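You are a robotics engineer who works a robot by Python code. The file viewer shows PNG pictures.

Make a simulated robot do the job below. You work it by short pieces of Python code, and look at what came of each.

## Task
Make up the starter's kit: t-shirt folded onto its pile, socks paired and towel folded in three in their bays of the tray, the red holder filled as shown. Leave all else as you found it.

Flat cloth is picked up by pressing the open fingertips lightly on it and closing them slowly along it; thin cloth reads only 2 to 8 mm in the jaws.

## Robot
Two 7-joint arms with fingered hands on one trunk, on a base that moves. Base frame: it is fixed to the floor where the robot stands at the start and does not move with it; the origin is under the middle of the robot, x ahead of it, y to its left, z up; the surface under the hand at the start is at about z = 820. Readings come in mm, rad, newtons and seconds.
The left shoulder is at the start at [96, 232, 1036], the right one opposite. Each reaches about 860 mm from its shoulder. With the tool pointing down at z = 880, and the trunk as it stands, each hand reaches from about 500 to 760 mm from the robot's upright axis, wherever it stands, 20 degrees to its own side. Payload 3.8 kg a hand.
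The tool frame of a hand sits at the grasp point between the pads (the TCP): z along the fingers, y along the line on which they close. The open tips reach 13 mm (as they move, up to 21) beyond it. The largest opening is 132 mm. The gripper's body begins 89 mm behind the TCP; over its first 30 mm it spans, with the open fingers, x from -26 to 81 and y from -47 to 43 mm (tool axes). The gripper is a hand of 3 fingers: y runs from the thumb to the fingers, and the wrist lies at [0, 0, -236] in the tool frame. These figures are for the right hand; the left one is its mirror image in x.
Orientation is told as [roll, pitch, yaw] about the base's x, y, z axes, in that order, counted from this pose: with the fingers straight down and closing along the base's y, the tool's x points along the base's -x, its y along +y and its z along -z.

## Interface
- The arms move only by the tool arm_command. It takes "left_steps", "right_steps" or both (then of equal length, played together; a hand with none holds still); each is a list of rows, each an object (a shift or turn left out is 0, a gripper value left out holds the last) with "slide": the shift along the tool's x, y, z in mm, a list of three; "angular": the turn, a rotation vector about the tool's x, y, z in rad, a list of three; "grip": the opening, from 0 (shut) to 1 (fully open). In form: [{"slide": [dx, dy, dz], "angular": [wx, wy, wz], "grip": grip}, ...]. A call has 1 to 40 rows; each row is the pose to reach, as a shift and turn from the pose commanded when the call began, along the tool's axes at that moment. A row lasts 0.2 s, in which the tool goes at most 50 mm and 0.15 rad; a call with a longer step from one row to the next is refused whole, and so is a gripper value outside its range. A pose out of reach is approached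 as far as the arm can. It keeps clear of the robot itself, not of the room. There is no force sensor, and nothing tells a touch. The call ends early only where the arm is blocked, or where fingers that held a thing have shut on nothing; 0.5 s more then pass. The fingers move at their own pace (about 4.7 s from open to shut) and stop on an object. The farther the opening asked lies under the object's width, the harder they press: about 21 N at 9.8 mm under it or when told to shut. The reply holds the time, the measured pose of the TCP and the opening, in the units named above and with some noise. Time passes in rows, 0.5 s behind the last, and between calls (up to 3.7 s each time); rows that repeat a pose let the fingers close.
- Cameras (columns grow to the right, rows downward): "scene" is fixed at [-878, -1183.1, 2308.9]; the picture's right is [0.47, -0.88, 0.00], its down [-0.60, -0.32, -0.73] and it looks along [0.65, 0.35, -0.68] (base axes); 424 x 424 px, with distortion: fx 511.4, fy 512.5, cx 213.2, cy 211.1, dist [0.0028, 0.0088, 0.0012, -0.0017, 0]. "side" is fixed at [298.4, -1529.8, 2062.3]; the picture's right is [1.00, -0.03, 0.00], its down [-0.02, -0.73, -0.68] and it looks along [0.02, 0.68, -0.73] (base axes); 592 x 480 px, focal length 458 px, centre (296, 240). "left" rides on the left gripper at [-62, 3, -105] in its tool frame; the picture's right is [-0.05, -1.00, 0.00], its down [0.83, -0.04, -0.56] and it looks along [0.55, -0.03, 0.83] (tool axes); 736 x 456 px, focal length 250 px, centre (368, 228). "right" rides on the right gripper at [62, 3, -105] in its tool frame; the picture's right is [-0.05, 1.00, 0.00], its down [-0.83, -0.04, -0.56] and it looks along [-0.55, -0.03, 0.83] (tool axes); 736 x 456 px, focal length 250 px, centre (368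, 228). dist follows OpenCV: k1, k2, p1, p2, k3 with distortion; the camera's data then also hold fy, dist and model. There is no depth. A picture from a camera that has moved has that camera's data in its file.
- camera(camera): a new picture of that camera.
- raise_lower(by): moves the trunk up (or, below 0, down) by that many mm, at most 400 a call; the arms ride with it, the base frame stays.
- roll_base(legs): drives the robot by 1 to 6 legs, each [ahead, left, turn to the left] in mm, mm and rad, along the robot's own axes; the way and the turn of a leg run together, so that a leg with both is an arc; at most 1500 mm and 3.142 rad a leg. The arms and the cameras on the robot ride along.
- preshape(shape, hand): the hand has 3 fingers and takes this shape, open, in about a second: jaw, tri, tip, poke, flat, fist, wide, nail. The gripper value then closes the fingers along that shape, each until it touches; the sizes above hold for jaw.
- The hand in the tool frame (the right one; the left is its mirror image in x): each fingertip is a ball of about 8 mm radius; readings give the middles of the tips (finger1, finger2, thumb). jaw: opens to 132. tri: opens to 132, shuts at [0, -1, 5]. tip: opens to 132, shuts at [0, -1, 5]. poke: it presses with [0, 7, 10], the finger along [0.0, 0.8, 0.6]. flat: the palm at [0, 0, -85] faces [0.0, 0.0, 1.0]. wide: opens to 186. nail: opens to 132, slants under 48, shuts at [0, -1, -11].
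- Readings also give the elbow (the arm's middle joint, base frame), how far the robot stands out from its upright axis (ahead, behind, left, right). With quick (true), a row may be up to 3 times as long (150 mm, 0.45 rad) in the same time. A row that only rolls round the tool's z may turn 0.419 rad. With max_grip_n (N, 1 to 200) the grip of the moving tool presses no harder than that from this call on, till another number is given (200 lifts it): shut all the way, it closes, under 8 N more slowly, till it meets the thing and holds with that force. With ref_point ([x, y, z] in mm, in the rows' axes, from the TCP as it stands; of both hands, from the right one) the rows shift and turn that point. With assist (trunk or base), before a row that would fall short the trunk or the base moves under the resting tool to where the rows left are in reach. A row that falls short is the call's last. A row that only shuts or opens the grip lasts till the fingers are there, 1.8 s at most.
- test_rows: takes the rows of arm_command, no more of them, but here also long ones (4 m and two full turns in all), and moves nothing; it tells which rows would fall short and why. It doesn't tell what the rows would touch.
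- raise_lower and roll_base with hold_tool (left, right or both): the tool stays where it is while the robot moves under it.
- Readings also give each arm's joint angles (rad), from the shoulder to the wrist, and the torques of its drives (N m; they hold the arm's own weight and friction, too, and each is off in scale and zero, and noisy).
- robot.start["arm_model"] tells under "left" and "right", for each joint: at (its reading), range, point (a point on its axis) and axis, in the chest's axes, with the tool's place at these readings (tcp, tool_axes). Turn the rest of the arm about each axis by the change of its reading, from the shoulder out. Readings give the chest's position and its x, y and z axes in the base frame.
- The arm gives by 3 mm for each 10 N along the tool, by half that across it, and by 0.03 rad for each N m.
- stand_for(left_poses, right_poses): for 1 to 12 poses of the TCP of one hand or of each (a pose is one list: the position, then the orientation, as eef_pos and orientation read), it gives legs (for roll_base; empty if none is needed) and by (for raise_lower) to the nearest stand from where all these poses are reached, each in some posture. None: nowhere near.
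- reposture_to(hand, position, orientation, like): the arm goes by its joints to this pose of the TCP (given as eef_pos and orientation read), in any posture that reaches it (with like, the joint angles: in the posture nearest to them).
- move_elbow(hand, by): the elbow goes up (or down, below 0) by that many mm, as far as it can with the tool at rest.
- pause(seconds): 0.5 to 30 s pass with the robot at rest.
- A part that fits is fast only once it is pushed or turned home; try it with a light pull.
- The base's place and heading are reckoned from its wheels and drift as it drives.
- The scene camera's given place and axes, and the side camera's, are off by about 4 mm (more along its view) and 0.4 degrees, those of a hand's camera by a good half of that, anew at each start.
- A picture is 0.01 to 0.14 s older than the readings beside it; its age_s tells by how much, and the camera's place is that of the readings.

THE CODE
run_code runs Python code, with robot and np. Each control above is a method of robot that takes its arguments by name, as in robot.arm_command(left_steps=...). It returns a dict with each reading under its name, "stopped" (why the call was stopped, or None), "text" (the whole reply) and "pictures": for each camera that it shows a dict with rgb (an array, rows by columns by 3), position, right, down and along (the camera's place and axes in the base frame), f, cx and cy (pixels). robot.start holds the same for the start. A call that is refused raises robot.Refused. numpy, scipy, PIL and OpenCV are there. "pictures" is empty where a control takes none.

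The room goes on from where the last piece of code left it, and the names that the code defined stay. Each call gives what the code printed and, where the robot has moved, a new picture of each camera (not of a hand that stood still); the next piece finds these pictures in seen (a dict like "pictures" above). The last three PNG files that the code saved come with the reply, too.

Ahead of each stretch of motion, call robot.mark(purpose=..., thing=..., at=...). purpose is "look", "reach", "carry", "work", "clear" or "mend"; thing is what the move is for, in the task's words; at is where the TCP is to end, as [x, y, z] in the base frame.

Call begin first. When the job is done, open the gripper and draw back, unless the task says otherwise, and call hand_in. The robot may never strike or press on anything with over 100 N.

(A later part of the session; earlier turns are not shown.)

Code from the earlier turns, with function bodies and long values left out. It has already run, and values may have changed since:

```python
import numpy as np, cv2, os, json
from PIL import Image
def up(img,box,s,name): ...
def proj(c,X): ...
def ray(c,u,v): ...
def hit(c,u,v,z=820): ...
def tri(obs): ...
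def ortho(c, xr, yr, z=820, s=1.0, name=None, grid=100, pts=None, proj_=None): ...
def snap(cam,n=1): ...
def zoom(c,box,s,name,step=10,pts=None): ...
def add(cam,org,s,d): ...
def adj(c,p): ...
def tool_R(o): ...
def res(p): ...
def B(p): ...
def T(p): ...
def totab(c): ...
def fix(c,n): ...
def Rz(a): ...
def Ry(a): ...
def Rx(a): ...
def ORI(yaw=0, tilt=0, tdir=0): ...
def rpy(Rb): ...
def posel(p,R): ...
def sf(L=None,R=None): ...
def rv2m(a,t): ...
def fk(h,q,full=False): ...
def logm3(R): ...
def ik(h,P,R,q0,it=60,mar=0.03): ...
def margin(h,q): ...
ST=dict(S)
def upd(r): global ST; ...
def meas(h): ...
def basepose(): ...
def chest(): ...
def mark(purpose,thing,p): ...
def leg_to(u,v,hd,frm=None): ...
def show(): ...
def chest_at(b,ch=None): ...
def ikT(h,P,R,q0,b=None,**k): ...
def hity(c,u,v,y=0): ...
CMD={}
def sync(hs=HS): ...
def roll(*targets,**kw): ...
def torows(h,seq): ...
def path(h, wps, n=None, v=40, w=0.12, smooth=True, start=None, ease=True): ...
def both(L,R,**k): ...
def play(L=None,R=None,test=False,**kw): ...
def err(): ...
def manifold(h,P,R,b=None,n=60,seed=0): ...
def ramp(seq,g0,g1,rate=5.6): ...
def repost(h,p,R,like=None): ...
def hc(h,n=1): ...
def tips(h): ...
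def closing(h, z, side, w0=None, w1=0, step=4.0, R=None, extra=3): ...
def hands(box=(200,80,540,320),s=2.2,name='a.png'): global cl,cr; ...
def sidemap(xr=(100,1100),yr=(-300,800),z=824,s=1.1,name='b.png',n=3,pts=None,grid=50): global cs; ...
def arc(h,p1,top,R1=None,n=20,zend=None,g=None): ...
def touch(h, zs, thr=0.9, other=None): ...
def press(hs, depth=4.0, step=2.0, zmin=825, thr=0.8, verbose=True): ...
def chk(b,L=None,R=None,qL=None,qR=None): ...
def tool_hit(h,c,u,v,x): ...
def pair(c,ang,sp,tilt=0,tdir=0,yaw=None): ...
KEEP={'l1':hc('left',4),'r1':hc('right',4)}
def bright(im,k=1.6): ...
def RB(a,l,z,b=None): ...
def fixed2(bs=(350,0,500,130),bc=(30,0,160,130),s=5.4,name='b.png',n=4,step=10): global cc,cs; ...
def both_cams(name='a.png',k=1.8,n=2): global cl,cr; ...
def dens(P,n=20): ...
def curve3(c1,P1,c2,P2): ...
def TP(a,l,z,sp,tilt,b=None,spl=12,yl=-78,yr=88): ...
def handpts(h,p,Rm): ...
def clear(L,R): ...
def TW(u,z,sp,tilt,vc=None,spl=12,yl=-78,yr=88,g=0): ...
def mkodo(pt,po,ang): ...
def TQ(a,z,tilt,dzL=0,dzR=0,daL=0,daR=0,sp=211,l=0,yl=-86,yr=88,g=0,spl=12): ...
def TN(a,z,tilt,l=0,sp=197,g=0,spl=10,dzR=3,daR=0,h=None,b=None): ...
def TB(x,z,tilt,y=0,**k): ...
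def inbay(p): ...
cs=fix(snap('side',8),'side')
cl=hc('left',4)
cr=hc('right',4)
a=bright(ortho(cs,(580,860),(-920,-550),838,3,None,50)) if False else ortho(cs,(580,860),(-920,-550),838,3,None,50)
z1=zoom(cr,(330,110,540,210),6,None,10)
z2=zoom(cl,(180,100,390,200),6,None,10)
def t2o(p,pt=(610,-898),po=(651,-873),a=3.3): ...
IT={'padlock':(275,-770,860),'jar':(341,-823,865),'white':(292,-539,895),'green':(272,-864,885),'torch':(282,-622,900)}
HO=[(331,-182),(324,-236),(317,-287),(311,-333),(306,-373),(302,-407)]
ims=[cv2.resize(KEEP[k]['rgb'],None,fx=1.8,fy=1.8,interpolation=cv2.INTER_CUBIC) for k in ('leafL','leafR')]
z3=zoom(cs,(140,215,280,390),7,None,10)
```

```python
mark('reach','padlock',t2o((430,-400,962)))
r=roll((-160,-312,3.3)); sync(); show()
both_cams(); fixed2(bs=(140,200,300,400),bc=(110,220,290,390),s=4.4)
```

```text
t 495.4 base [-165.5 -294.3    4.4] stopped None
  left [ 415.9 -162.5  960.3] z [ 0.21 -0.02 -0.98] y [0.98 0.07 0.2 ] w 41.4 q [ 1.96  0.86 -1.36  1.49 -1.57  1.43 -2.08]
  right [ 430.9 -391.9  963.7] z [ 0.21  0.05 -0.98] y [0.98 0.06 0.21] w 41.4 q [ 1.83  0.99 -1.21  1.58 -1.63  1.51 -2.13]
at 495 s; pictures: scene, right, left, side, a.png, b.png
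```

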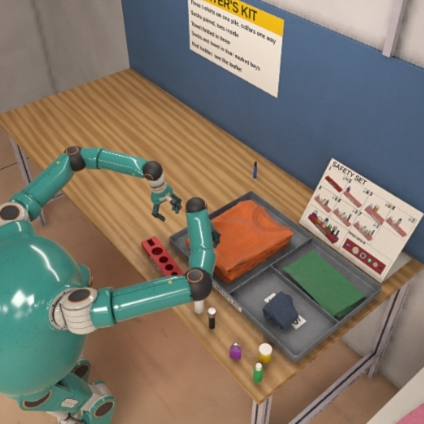

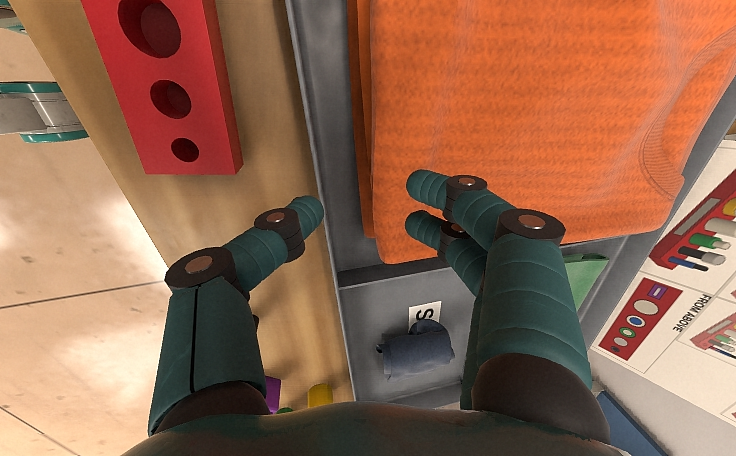

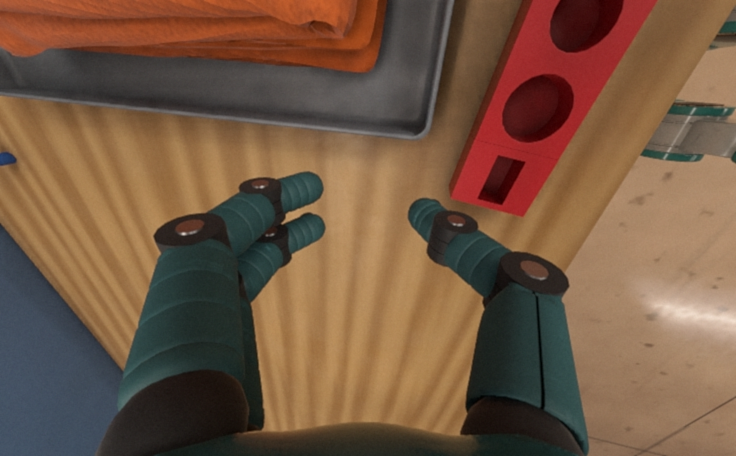

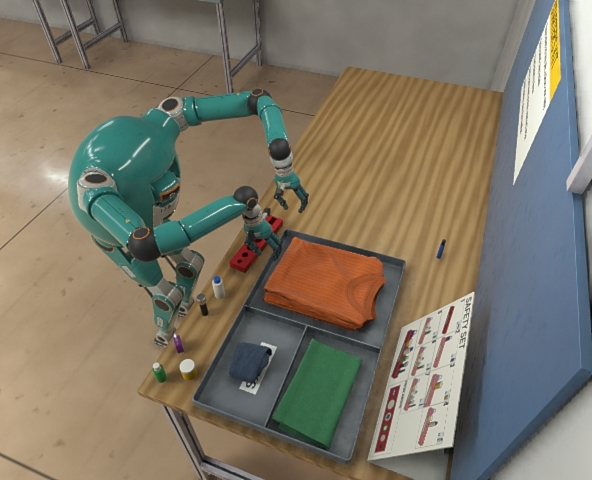

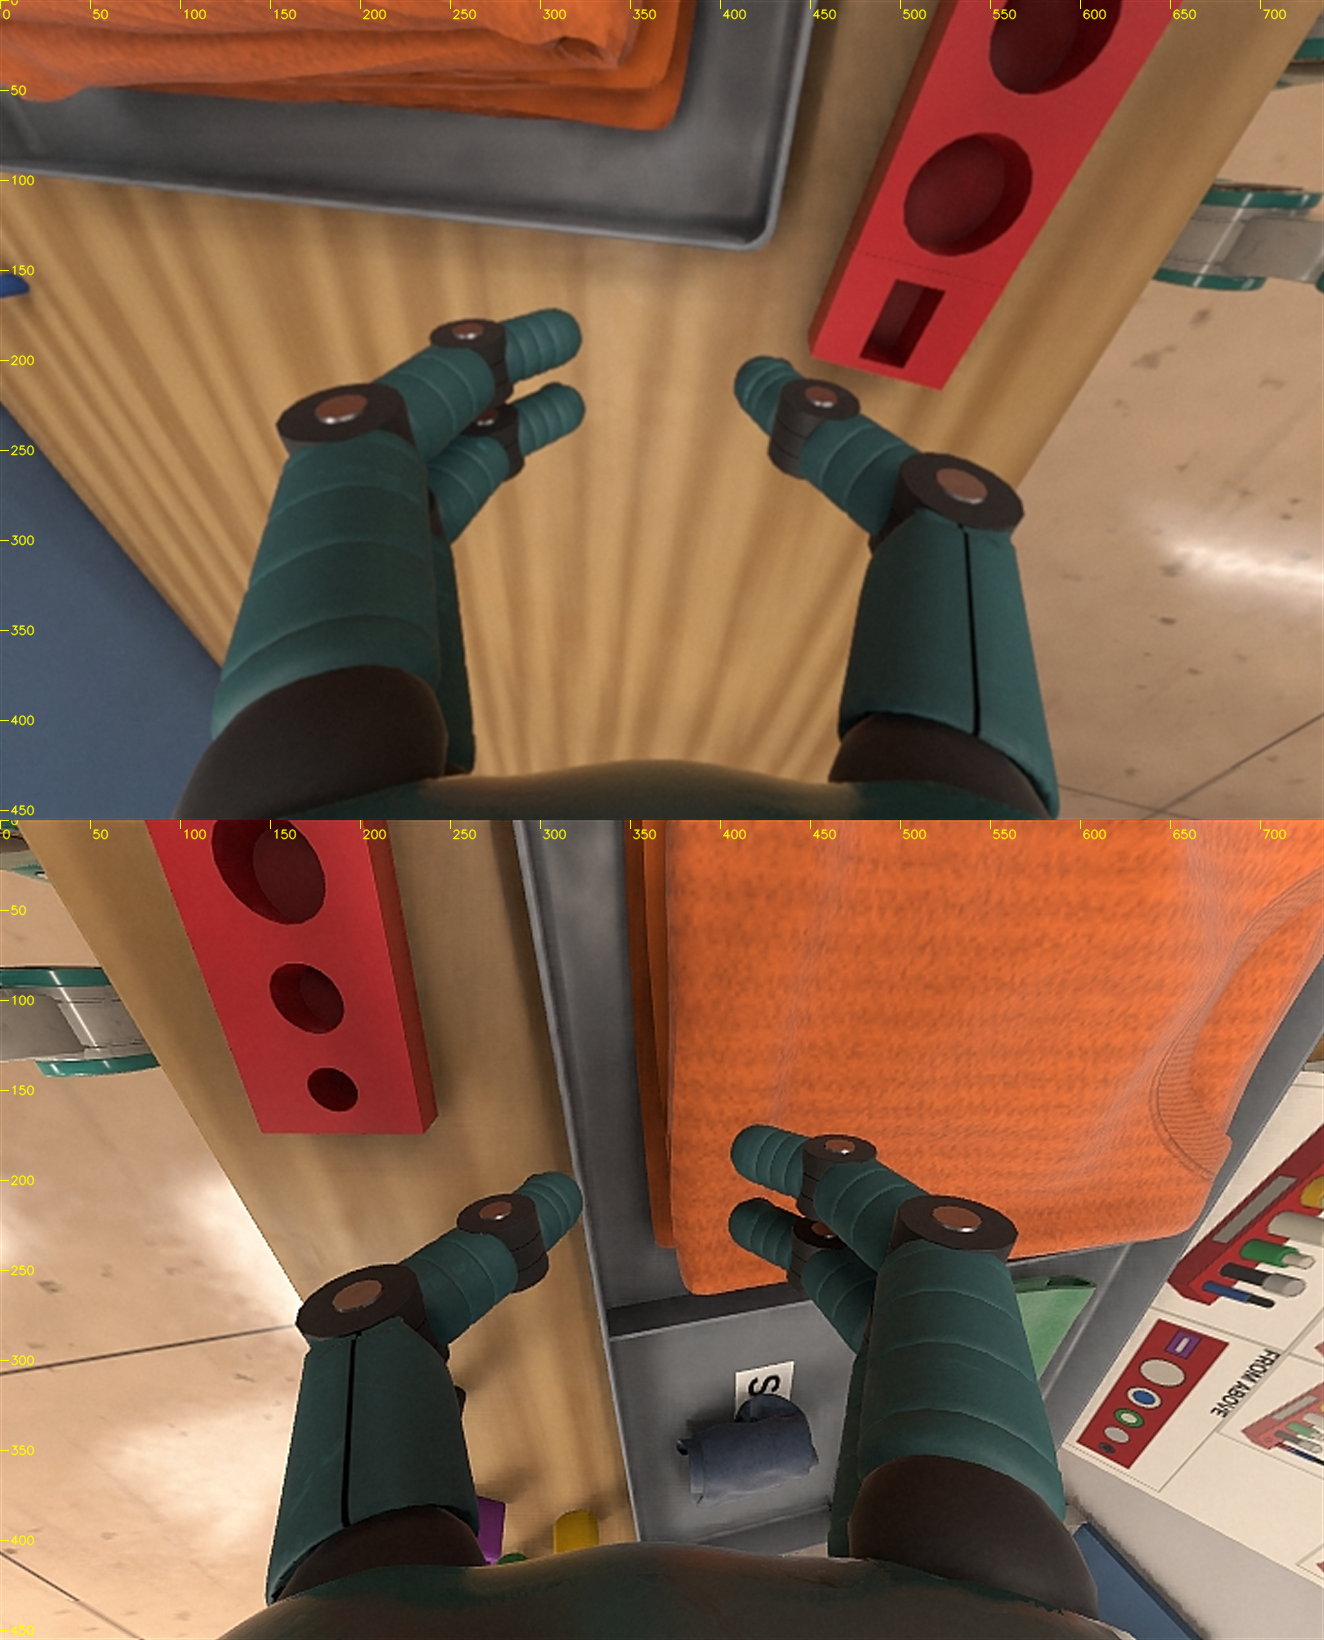

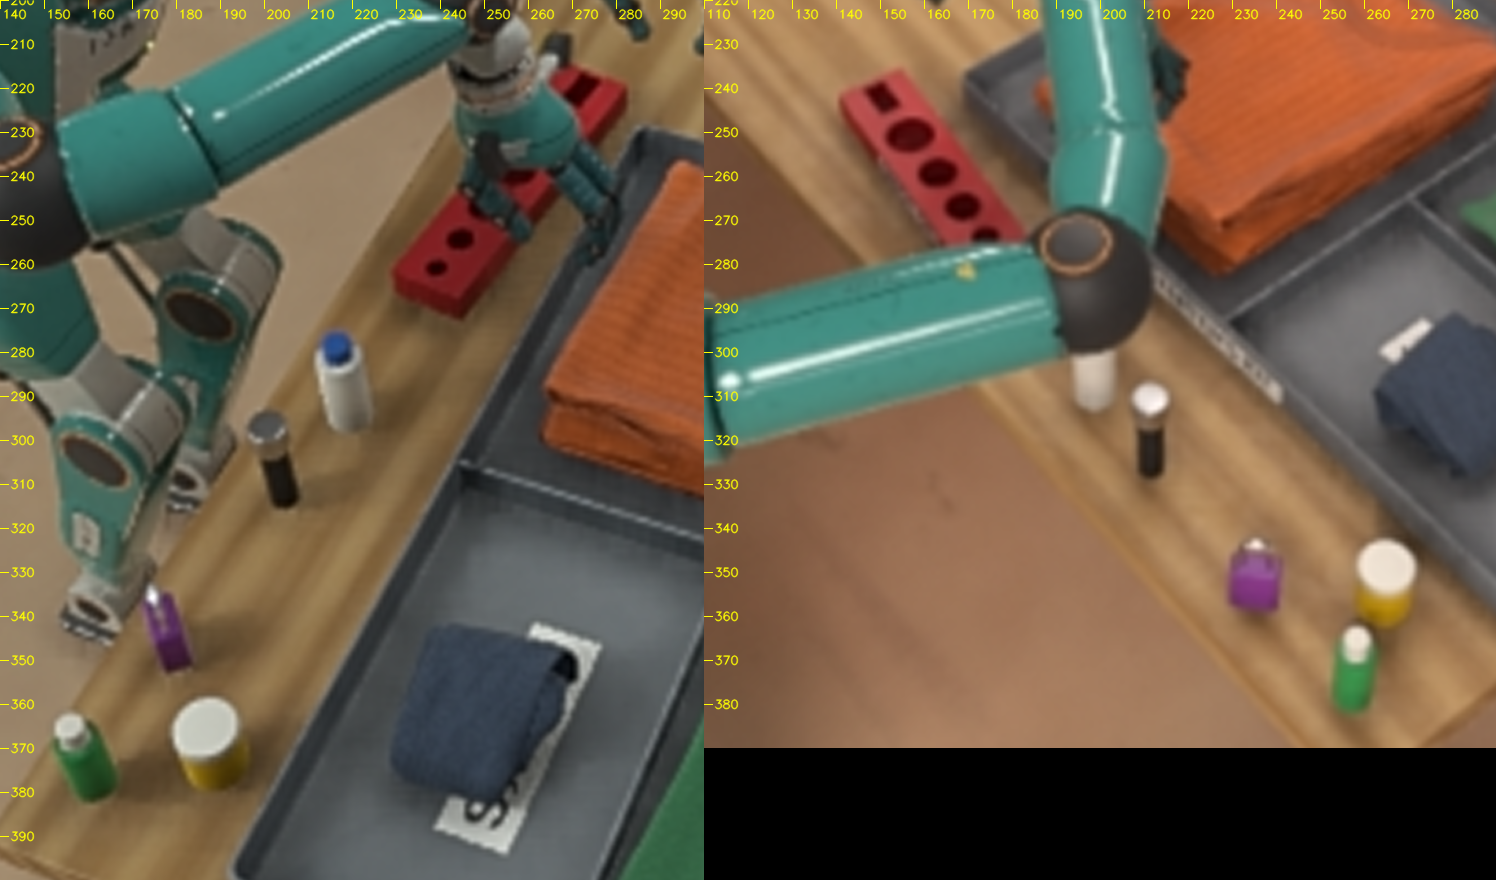

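```python
cl=hc('left',6);cr=hc('right',6)
KEEP['hl0']=cl;KEEP['hr0']=cr
a=ortho(cl,(270,390),(-300,-120),855,5,None,20); b=ortho(cr,(270,390),(-440,-280),855,5,None,20)
Image.fromarray(np.clip(np.hstack([a,b]).astype(float)*1.3,0,255).astype(np.uint8)).save('a.png')
print(cl['position'],cr['position'])
Image.fromarray(np.hstack([zoom(cl,(430,0,660,230),4,None,10),zoom(cr,(70,0,260,230),4,None,10)])).save('b.png')
```

```text
[ 400.19076887 -222.52316399 1065.7       ] [ 407.86693054 -333.8569259  1068.6       ]
at 495 s; pictures: a.png, b.png
```

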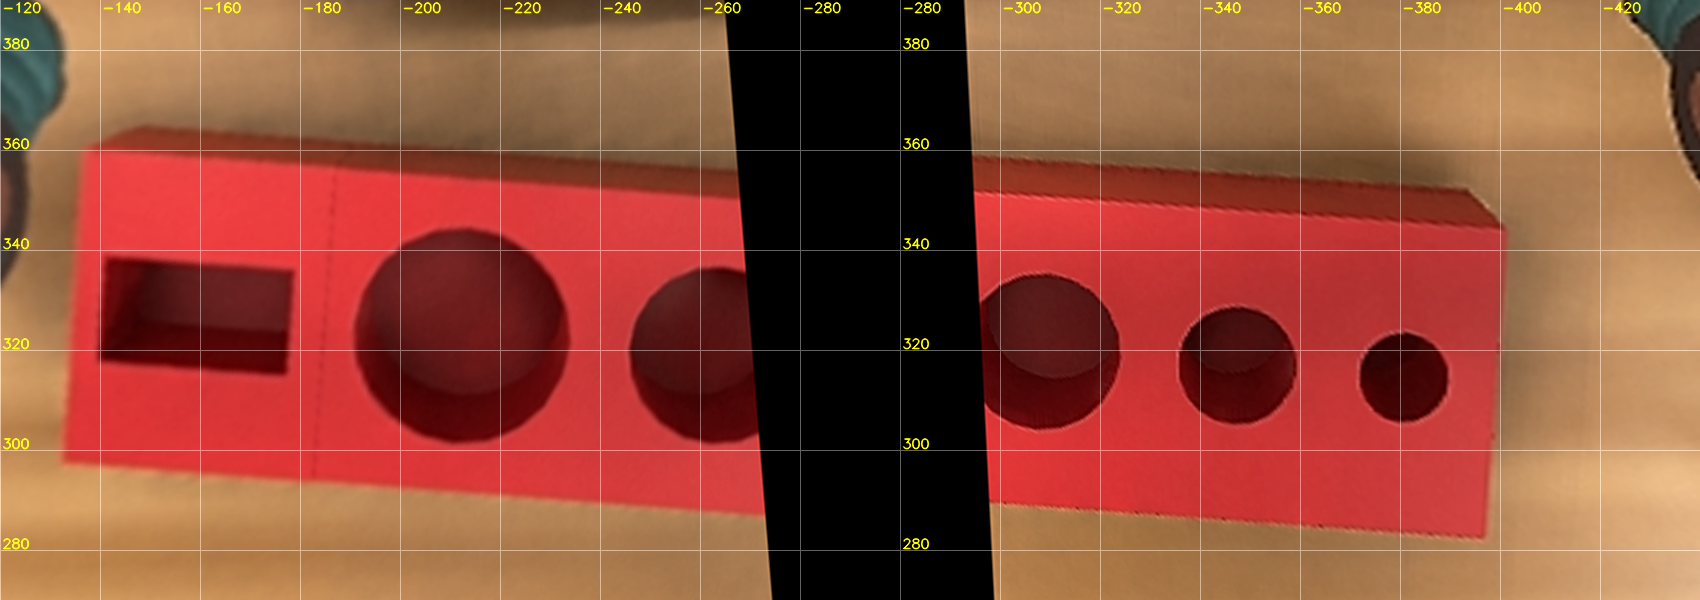

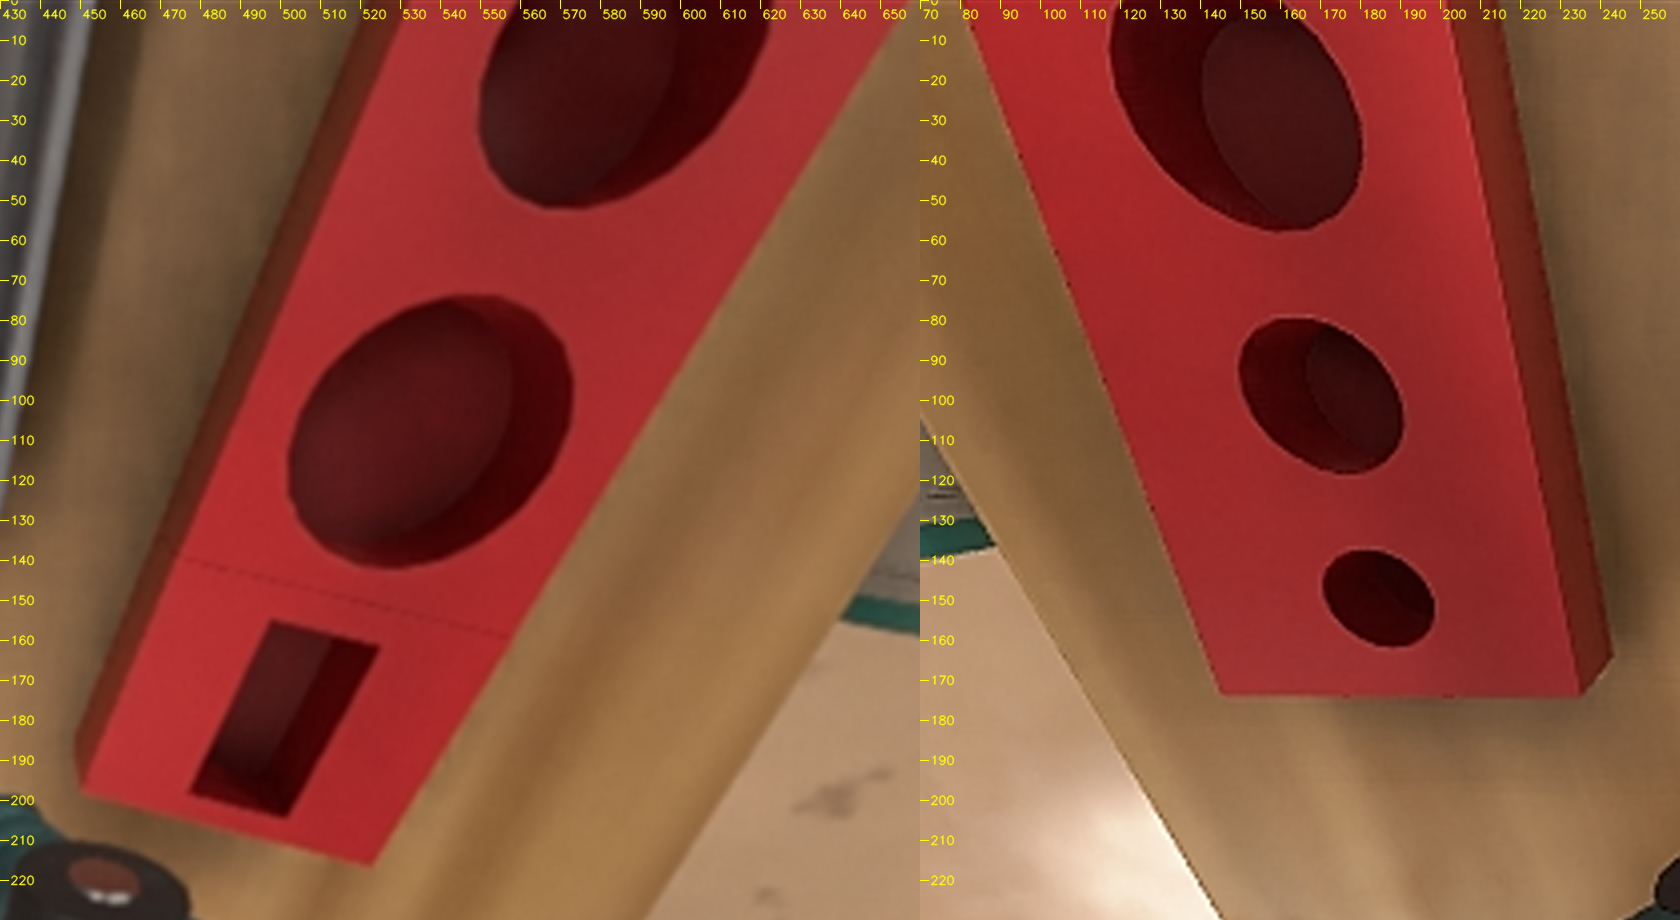

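```python
odo=mkodo((302,-407),(314.6,-380.7),3.2)
cs=fix(snap('side',10),'side'); cc=fix(snap('scene',10),'scene')
os_,oc_=odo(cs),odo(cc)
print(os_['position'],oc_['position'])
a=zoom(os_,(145,325,200,387),14,None,5); b=zoom(oc_,(220,330,280,392),14,None,5)
Image.fromarray(np.clip(np.hstack([a,b]).astype(float)*1.3,0,255).astype(np.uint8)).save('a.png')
```

```text
[  926.22455344 -1238.09009448  2064.48200129] [ -283.43754866 -1435.77377294  2308.2557593 ]
at 495 s; pictures: a.png
```

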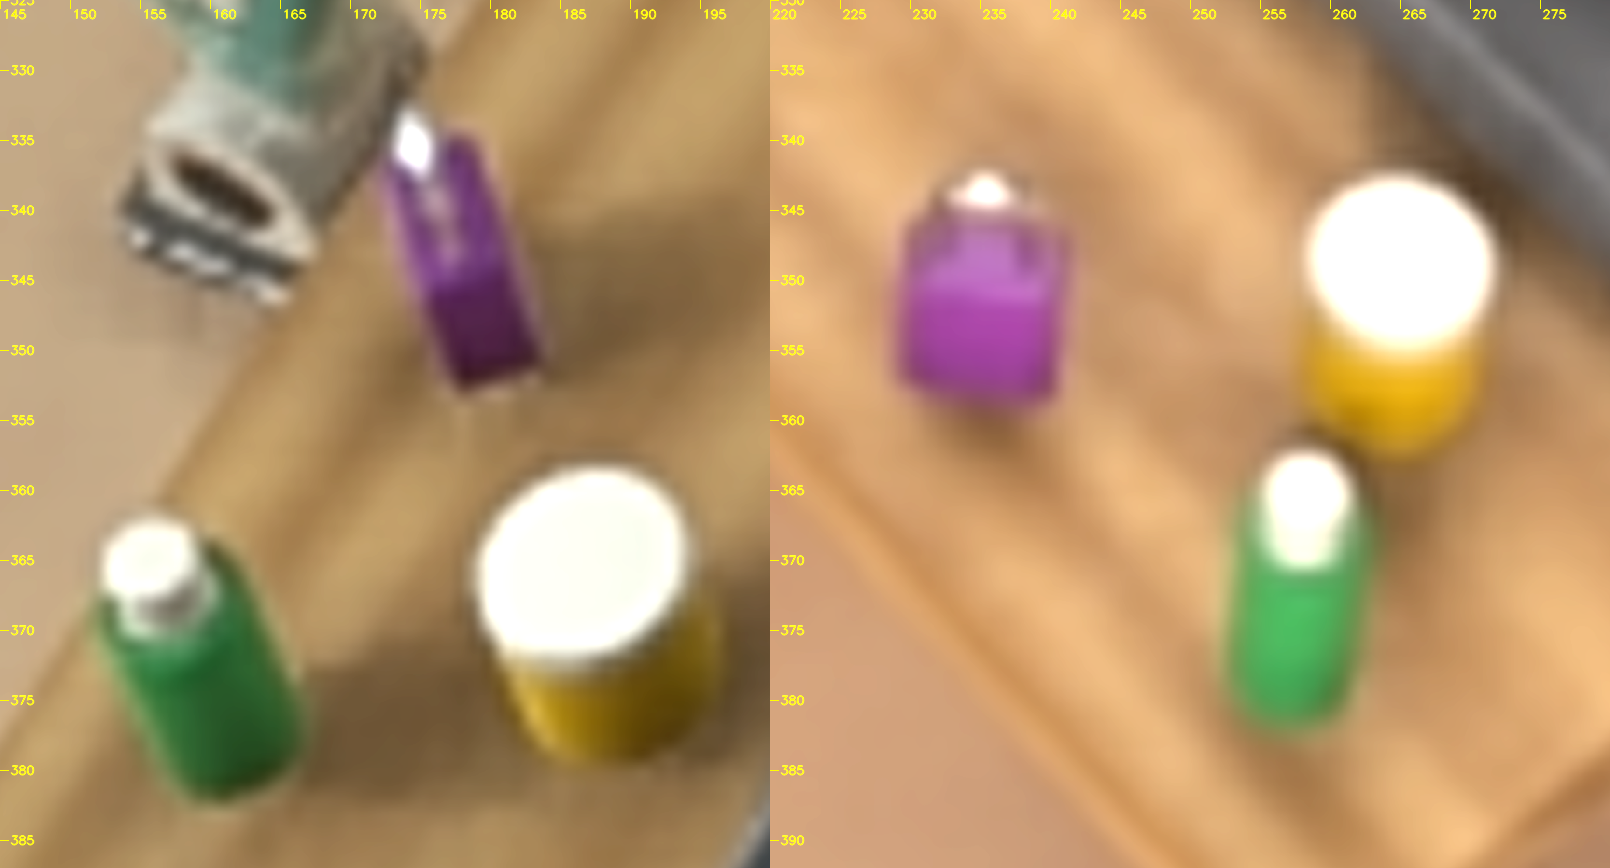

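```python
p1=hit(oc_,229,357.5,822);p2=hit(oc_,240.3,359,822); print(p1,p2,np.degrees(np.arctan2(-(p1-p2)[0],(p1-p2)[1])),np.linalg.norm(p1-p2))
q1=hit(os_,177.5,353.3,822);q2=hit(os_,183.8,351.5,822); print(q1,q2,np.linalg.norm(q1-q2))
print('body top',tri([(oc_,240.7,351.5),(os_,175.2,346)]),tri([(oc_,241.2,346.3),(os_,181.6,344.3)]))
print('shackle top',tri([(oc_,235.3,343.5),(os_,174.5,335.3)]))
print('jar top',tri([(oc_,265,348.7),(os_,186.5,365.2)]),'green top',tri([(oc_,258.4,365.3),(os_,155.7,365.2)]))
for z in (860,865):
    print(z,hit(os_,172,336.5,z),hit(os_,175.2,346,z),hit(os_,181.6,344.3,z),hit(os_,178.5,334.4,z))
```

```text
[ 282.86079791 -728.31023692  822.        ] [ 309.23886551 -754.47873822  822.        ] 45.2285059075263 37.156330688666486
[ 305.15319618 -754.58907522  822.        ] [ 319.22644364 -741.76342089  822.        ] 19.040843022940745
body top (array([ 308.4394033 , -755.26855044,  868.24181824]), array([0.1, 0.1])) (array([ 321.84457374, -741.64940872,  867.23741041]), array([0.7, 0.7]))
shackle top (array([ 300.7013625 , -736.89658887,  896.55259781]), array([0.8, 0.8]))
jar top (array([ 375.50300978, -795.65840888,  872.92196708]), array([0.1, 0.1])) green top (array([ 309.41103768, -840.14820112,  899.98269545]), array([0.2, 0.2]))
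860 [ 276.83710801 -728.68639576  860.        ] [ 304.1649269  -751.87159166  860.        ] [ 318.38124992 -739.39715301  860.        ] [ 290.69892805 -714.65281236  860.        ]
865 [ 279.53282054 -730.80101307  865.        ] [ 306.74719723 -753.88996347  865.        ] [ 320.90450599 -741.46730823  865.        ] [ 293.33709793 -716.82568536  865.        ]
at 495 s; pictures: none, as the robot has not moved
```

```python
g=lambda w:w/132
Lw=[((385,110,1000),ORI(-80),g(42))]
Rw=[((365,-570,985),ORI(205),g(42)),((303,-732,960),ORI(142),g(42)),((301,-736,935),ORI(137),g(42))]
L,R=both(Lw,Rw,v=42,w=0.125)
r=play(L,R,test=True)
print(min(clear(a,b) for a,b in zip(L,R)) if False else '')
if 'every row' in r['text']:
    mark('reach','padlock',Rw[-1][0])
    play(L,R); show()
    cr=hc('right',6); zoom(cr,(0,0,736,456),2.2,'a.png',50)
```

```text
TEST 23 rows: every row is in reach
left fingertips at the last pose, as now bent (base frame): [[424.0, -66.0, 995.0], [429.0, -42.0, 995.0], [369.0, -41.0, 996.0]]
right fingertips at the last pose, as now bent (base frame): [[-27.0, -819.0, 930.0], [-37.0, -797.0, 930.0], [22.0, -783.0, 931.0]]

t 500.5 base [-165.4 -294.4    4.4] stopped None
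  left [ 385.2  109.8 1000.3] z [ 0. -0. -1.] y [ 0.98  0.17 -0.  ] w 41.4 q [ 1.89  1.28 -1.33  1.26 -1.38  1.66 -2.62]
  right [ 301.9 -736.5  934.2] z [ 0.  0. -1.] y [-0.68 -0.73 -0.  ] w 41.4 q [ 1.47  1.83 -1.2   1.77 -1.33  1.42 -0.43]
at 500 s; pictures: scene, right, left, side, a.png
```

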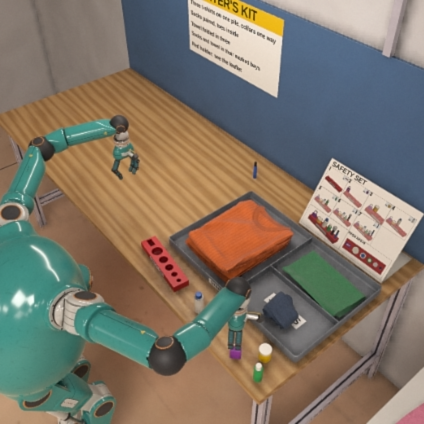

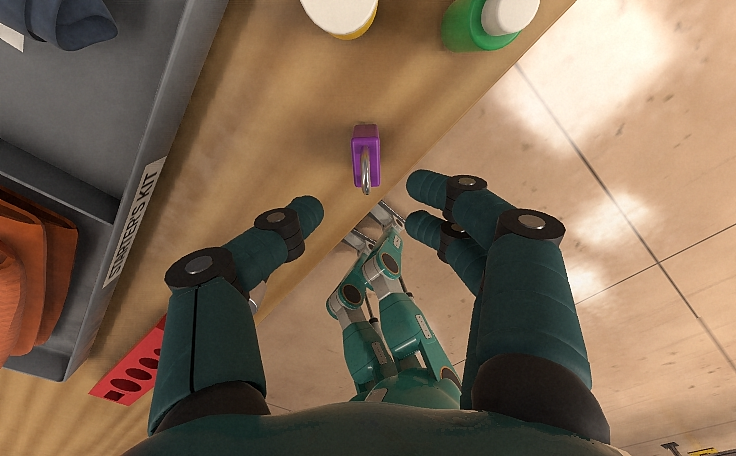

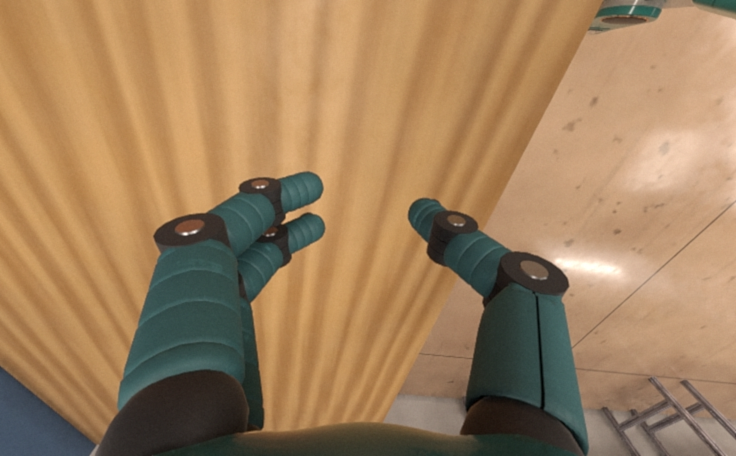

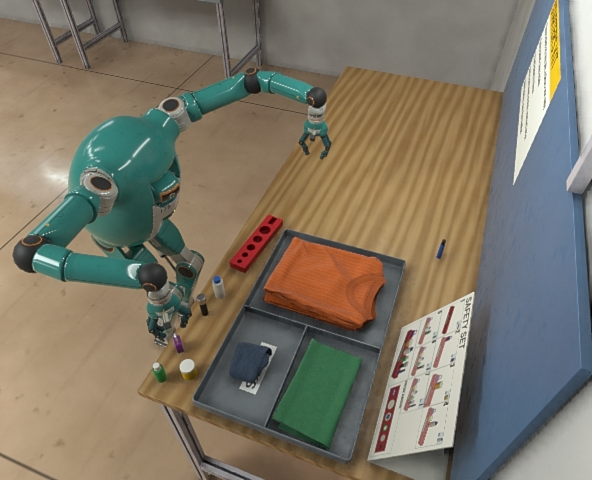

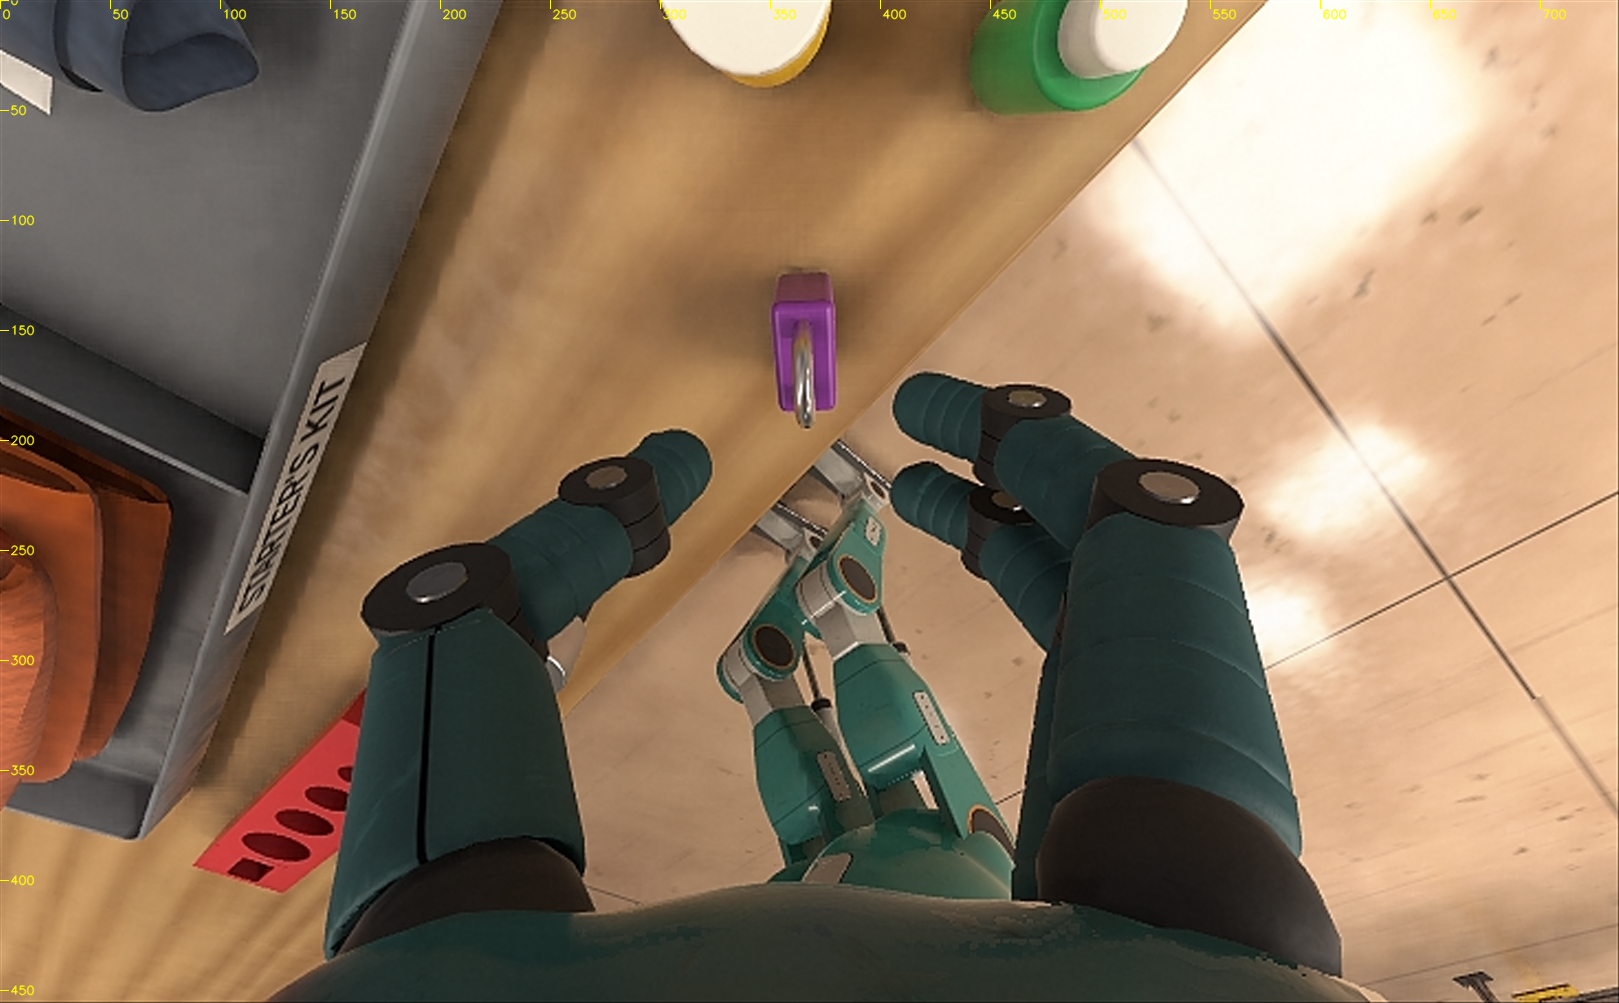

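```python
def tcam(c,h='right'):
    # camera expressed in the tool frame
    p,R=meas(h); c=dict(c); c['position']=R.T@(c['position']-p)
    for k in ('right','down','along'): c[k]=R.T@np.array(c[k])
    return c
ct=tcam(cr); print(ct['position'],ct['right'],ct['down'],ct['along'],cr['f'],cr['cx'],cr['cy'])
TC={k:ct[k] for k in ct if k!='rgb'}
def circ(im,c,box,s,p,r,col=(0,255,255),axis=(0,0,1),sphere=False):
    p=np.array(p,float)
    a=np.array(axis,float) if not sphere else p-c['position']; a/=np.linalg.norm(a)
    e1=np.cross(a,[0.3,0.9,0.1]); e1/=np.linalg.norm(e1); e2=np.cross(a,e1)
    t=np.linspace(0,2*np.pi,90); P=p+r*(np.outer(np.cos(t),e1)+np.outer(np.sin(t),e2))
    poly(im,c,box,s,P,col)
def poly(im,c,box,s,P,col=(0,255,255),closed=True):
    uv=proj(c,np.array(P,float)); q=np.round((uv-np.array(box[:2]))*s*8).astype(np.int32)
    cv2.polylines(im,[q],closed,col,1,cv2.LINE_AA,3)
box=(280,110,460,250); s=8
im=zoom(ct,box,s,None,10)
for t in ST['right_fingertips']: circ(im,ct,box,s,t,8,sphere=True)
Image.fromarray(im).save('a.png')
KEEP['pad0']=cr
```

```text
[  61.11766138    2.7048066  -104.60561882] [-0.05278937  0.99858346  0.00100284] [-0.83054928 -0.04330017 -0.55531451] [-0.5545746  -0.03011363  0.83156189] 250.5 368.0 228.0
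at 500 s; pictures: a.png
```

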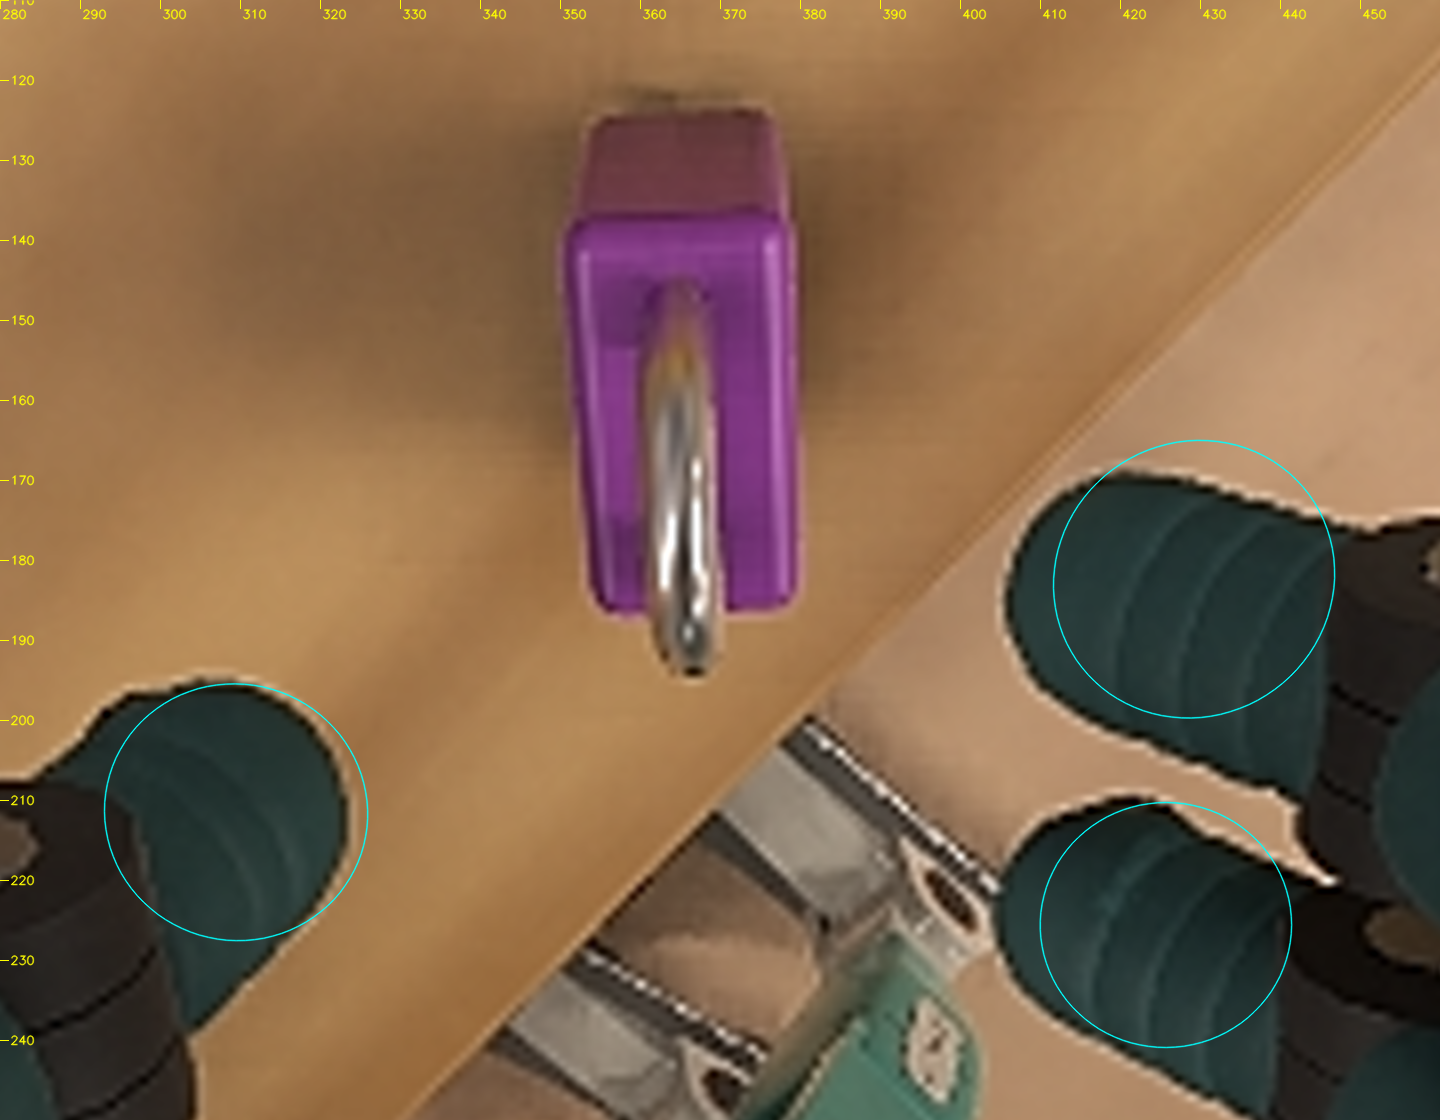

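```python
def thit(c,u,v,z):
    d=ray(c,u,v); return c['position']+d*(z-c['position'][2])/d[2]
pz=meas('right')[0][2]
for tz in (822,826):
    top=[thit(ct,u,v,pz-(tz+44)) for u,v in [(350.3,137.5),(379.7,136.2),(380,186),(353.8,187)]]
    bot=[thit(ct,u,v,pz-(tz+1)) for u,v in [(353.5,124.6),(377,123.5)]]
    print(tz,np.round(top,1),np.round(bot,1),np.mean(top,0))
print('gap',thit(ct,323.5,211,4),thit(ct,405.5,185,5),thit(ct,404.5,225,5))
```

```text
822 [[ 19.1 -11.5  68.2]
 [ 18.9   8.1  68.2]
 [-17.    7.4  68.2]
 [-16.8 -12.2  68.2]] [[ 18.7 -11.5 111.2]
 [ 18.5   7.5 111.2]] [ 1.08651774 -2.0647802  68.2       ]
826 [[ 20.1 -11.2  64.2]
 [ 19.9   8.   64.2]
 [-15.2   7.3  64.2]
 [-14.9 -11.9  64.2]] [[ 19.4 -11.3 107.2]
 [ 19.3   7.5 107.2]] [ 2.47608236 -1.95437668 64.2       ]
gap [  0.02943972 -22.85959962   4.        ] [11.47095155 17.69758107  5.        ] [-11.09172197  17.85831344   5.        ]
at 500 s; pictures: none, as the robot has not moved
```

```python
p,R=meas('right'); pc,Rc=CMD['right']
tg=pc+R@np.array([1.8,0.4,0]); tg[2]=869
Rg=ORI(136)
print(np.round(ORI(136).T@R@np.array([36,0.7,0]),2))
seq=path('right',[((tg[0],tg[1],900),Rg,g(36)),(tg,Rg,g(30))],v=20)
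seq+= [(tg,Rg,g(24))]+[(tg,Rg,0)]*2
mark('reach','padlock',tg)
r=play(None,seq,max_grip_n=12); show(); print(ST['right_fingertips'])
cr=hc('right',6); ct=tcam(cr); KEEP['pad1']=cr
zoom(ct,(280,110,460,290),6,'a.png',10);
```

```text
[36.01  0.1   0.  ]
t 503.7 base [-165.4 -294.4    4.4] stopped None
  left [ 385.4  109.5 1000.2] z [ 0. -0. -1.] y [0.98 0.17 0.  ] w 41.4 q [ 1.89  1.28 -1.33  1.26 -1.39  1.66 -2.62]
  right [ 302.8 -737.8  868.4] z [-0.  0. -1.] y [-0.69 -0.72 -0.  ] w 17.6 q [ 1.44  1.78 -1.35  1.77 -1.38  1.24 -0.4 ]
[[11.7, 16.0, 4.8], [-12.6, 16.1, 5.1], [0.3, -16.6, 3.6]]
at 504 s; pictures: scene, right, side, a.png
```

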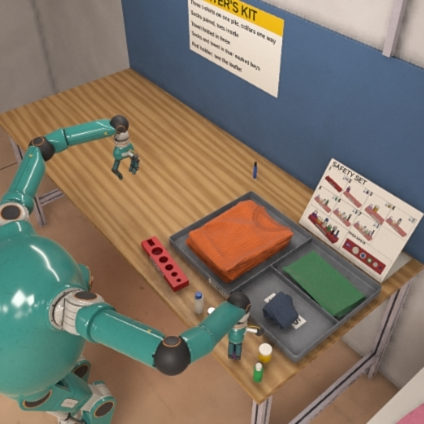

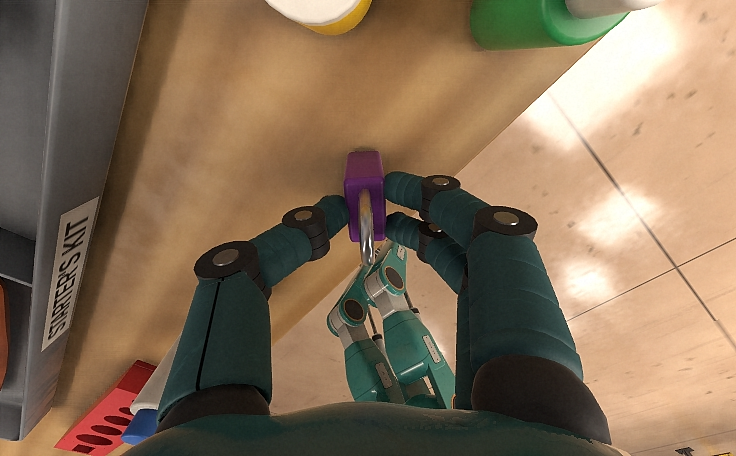

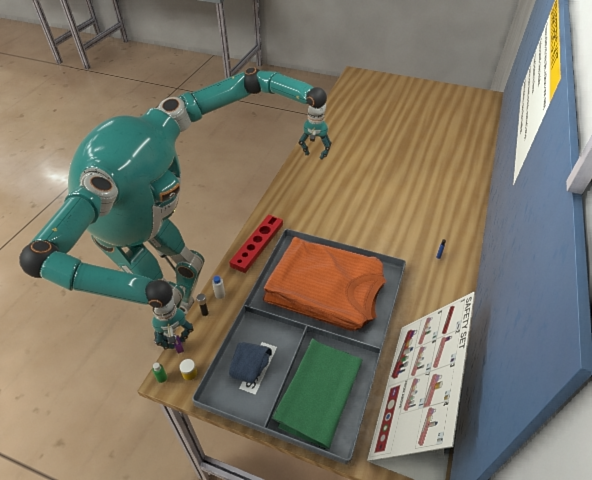

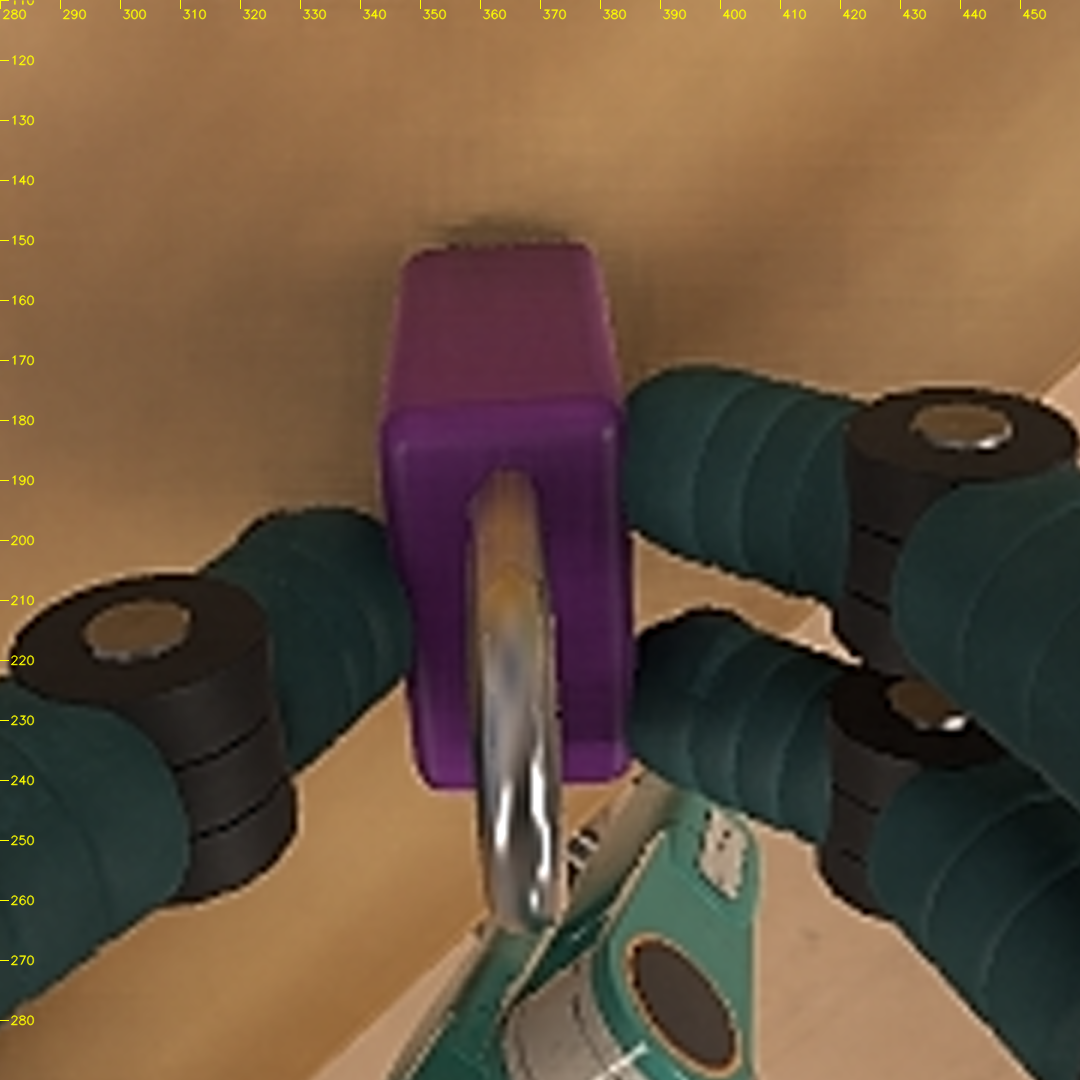

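```python
a,b=KEEP['pad0'],KEEP['pad1']
print('bottom near',tri([(a,365.2,123.9),(b,363,150.9)]),'top near',tri([(a,365,136.7),(b,363.3,176.8)]),'top far',tri([(a,367,186.4),(b,367,240.8)]))
pc,Rc=CMD['right']
YH=86.0
Rw=[((pc[0]+2,pc[1]+4,925),ORI(134),0),((325,-660,982),ORI(122),0),((335,-450,982),ORI(100),0),((331,-190,950),ORI(YH),0),((330,-159,921),ORI(YH),0)]
seq=path('right',Rw,v=42)
r=play(None,seq,test=True)
if 'every row' in r['text']:
    mark('carry','padlock',(330,-159,874))
    play(None,seq); show()
    cr=hc('right',6); ct=tcam(cr); KEEP['pad2']=cr
    zoom(ct,(280,60,460,260),6,'a.png',10);
```

```text
bottom near (array([ 317.62500624, -748.39135127,  828.05525097]), array([0.1, 0.1])) top near (array([ 316.5529921 , -748.08042768,  864.32509451]), array([0.3, 0.3])) top far (array([ 290.93754412, -723.23050506,  865.56079095]), array([0.3, 0.3]))
TEST 19 rows: every row is in reach
right fingertips at the last pose, as now bent (base frame): [[224.0, -278.0, 916.0], [235.0, -256.0, 916.0], [258.0, -282.0, 917.0]]
t 507.9 base [-165.4 -294.4    4.4] stopped None
  left [ 385.5  109.3 1000.5] z [ 0. -0. -1.] y [0.98 0.17 0.  ] w 41.4 q [ 1.89  1.28 -1.33  1.26 -1.39  1.67 -2.62]
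  right [ 330.3 -159.   920.7] z [ 0.  0. -1.] y [-1.    0.07 -0.  ] w 17.3 q [ 2.    0.35 -1.33  1.2  -1.49  1.56  1.41]
at 508 s; pictures: scene, right, side, a.png
```

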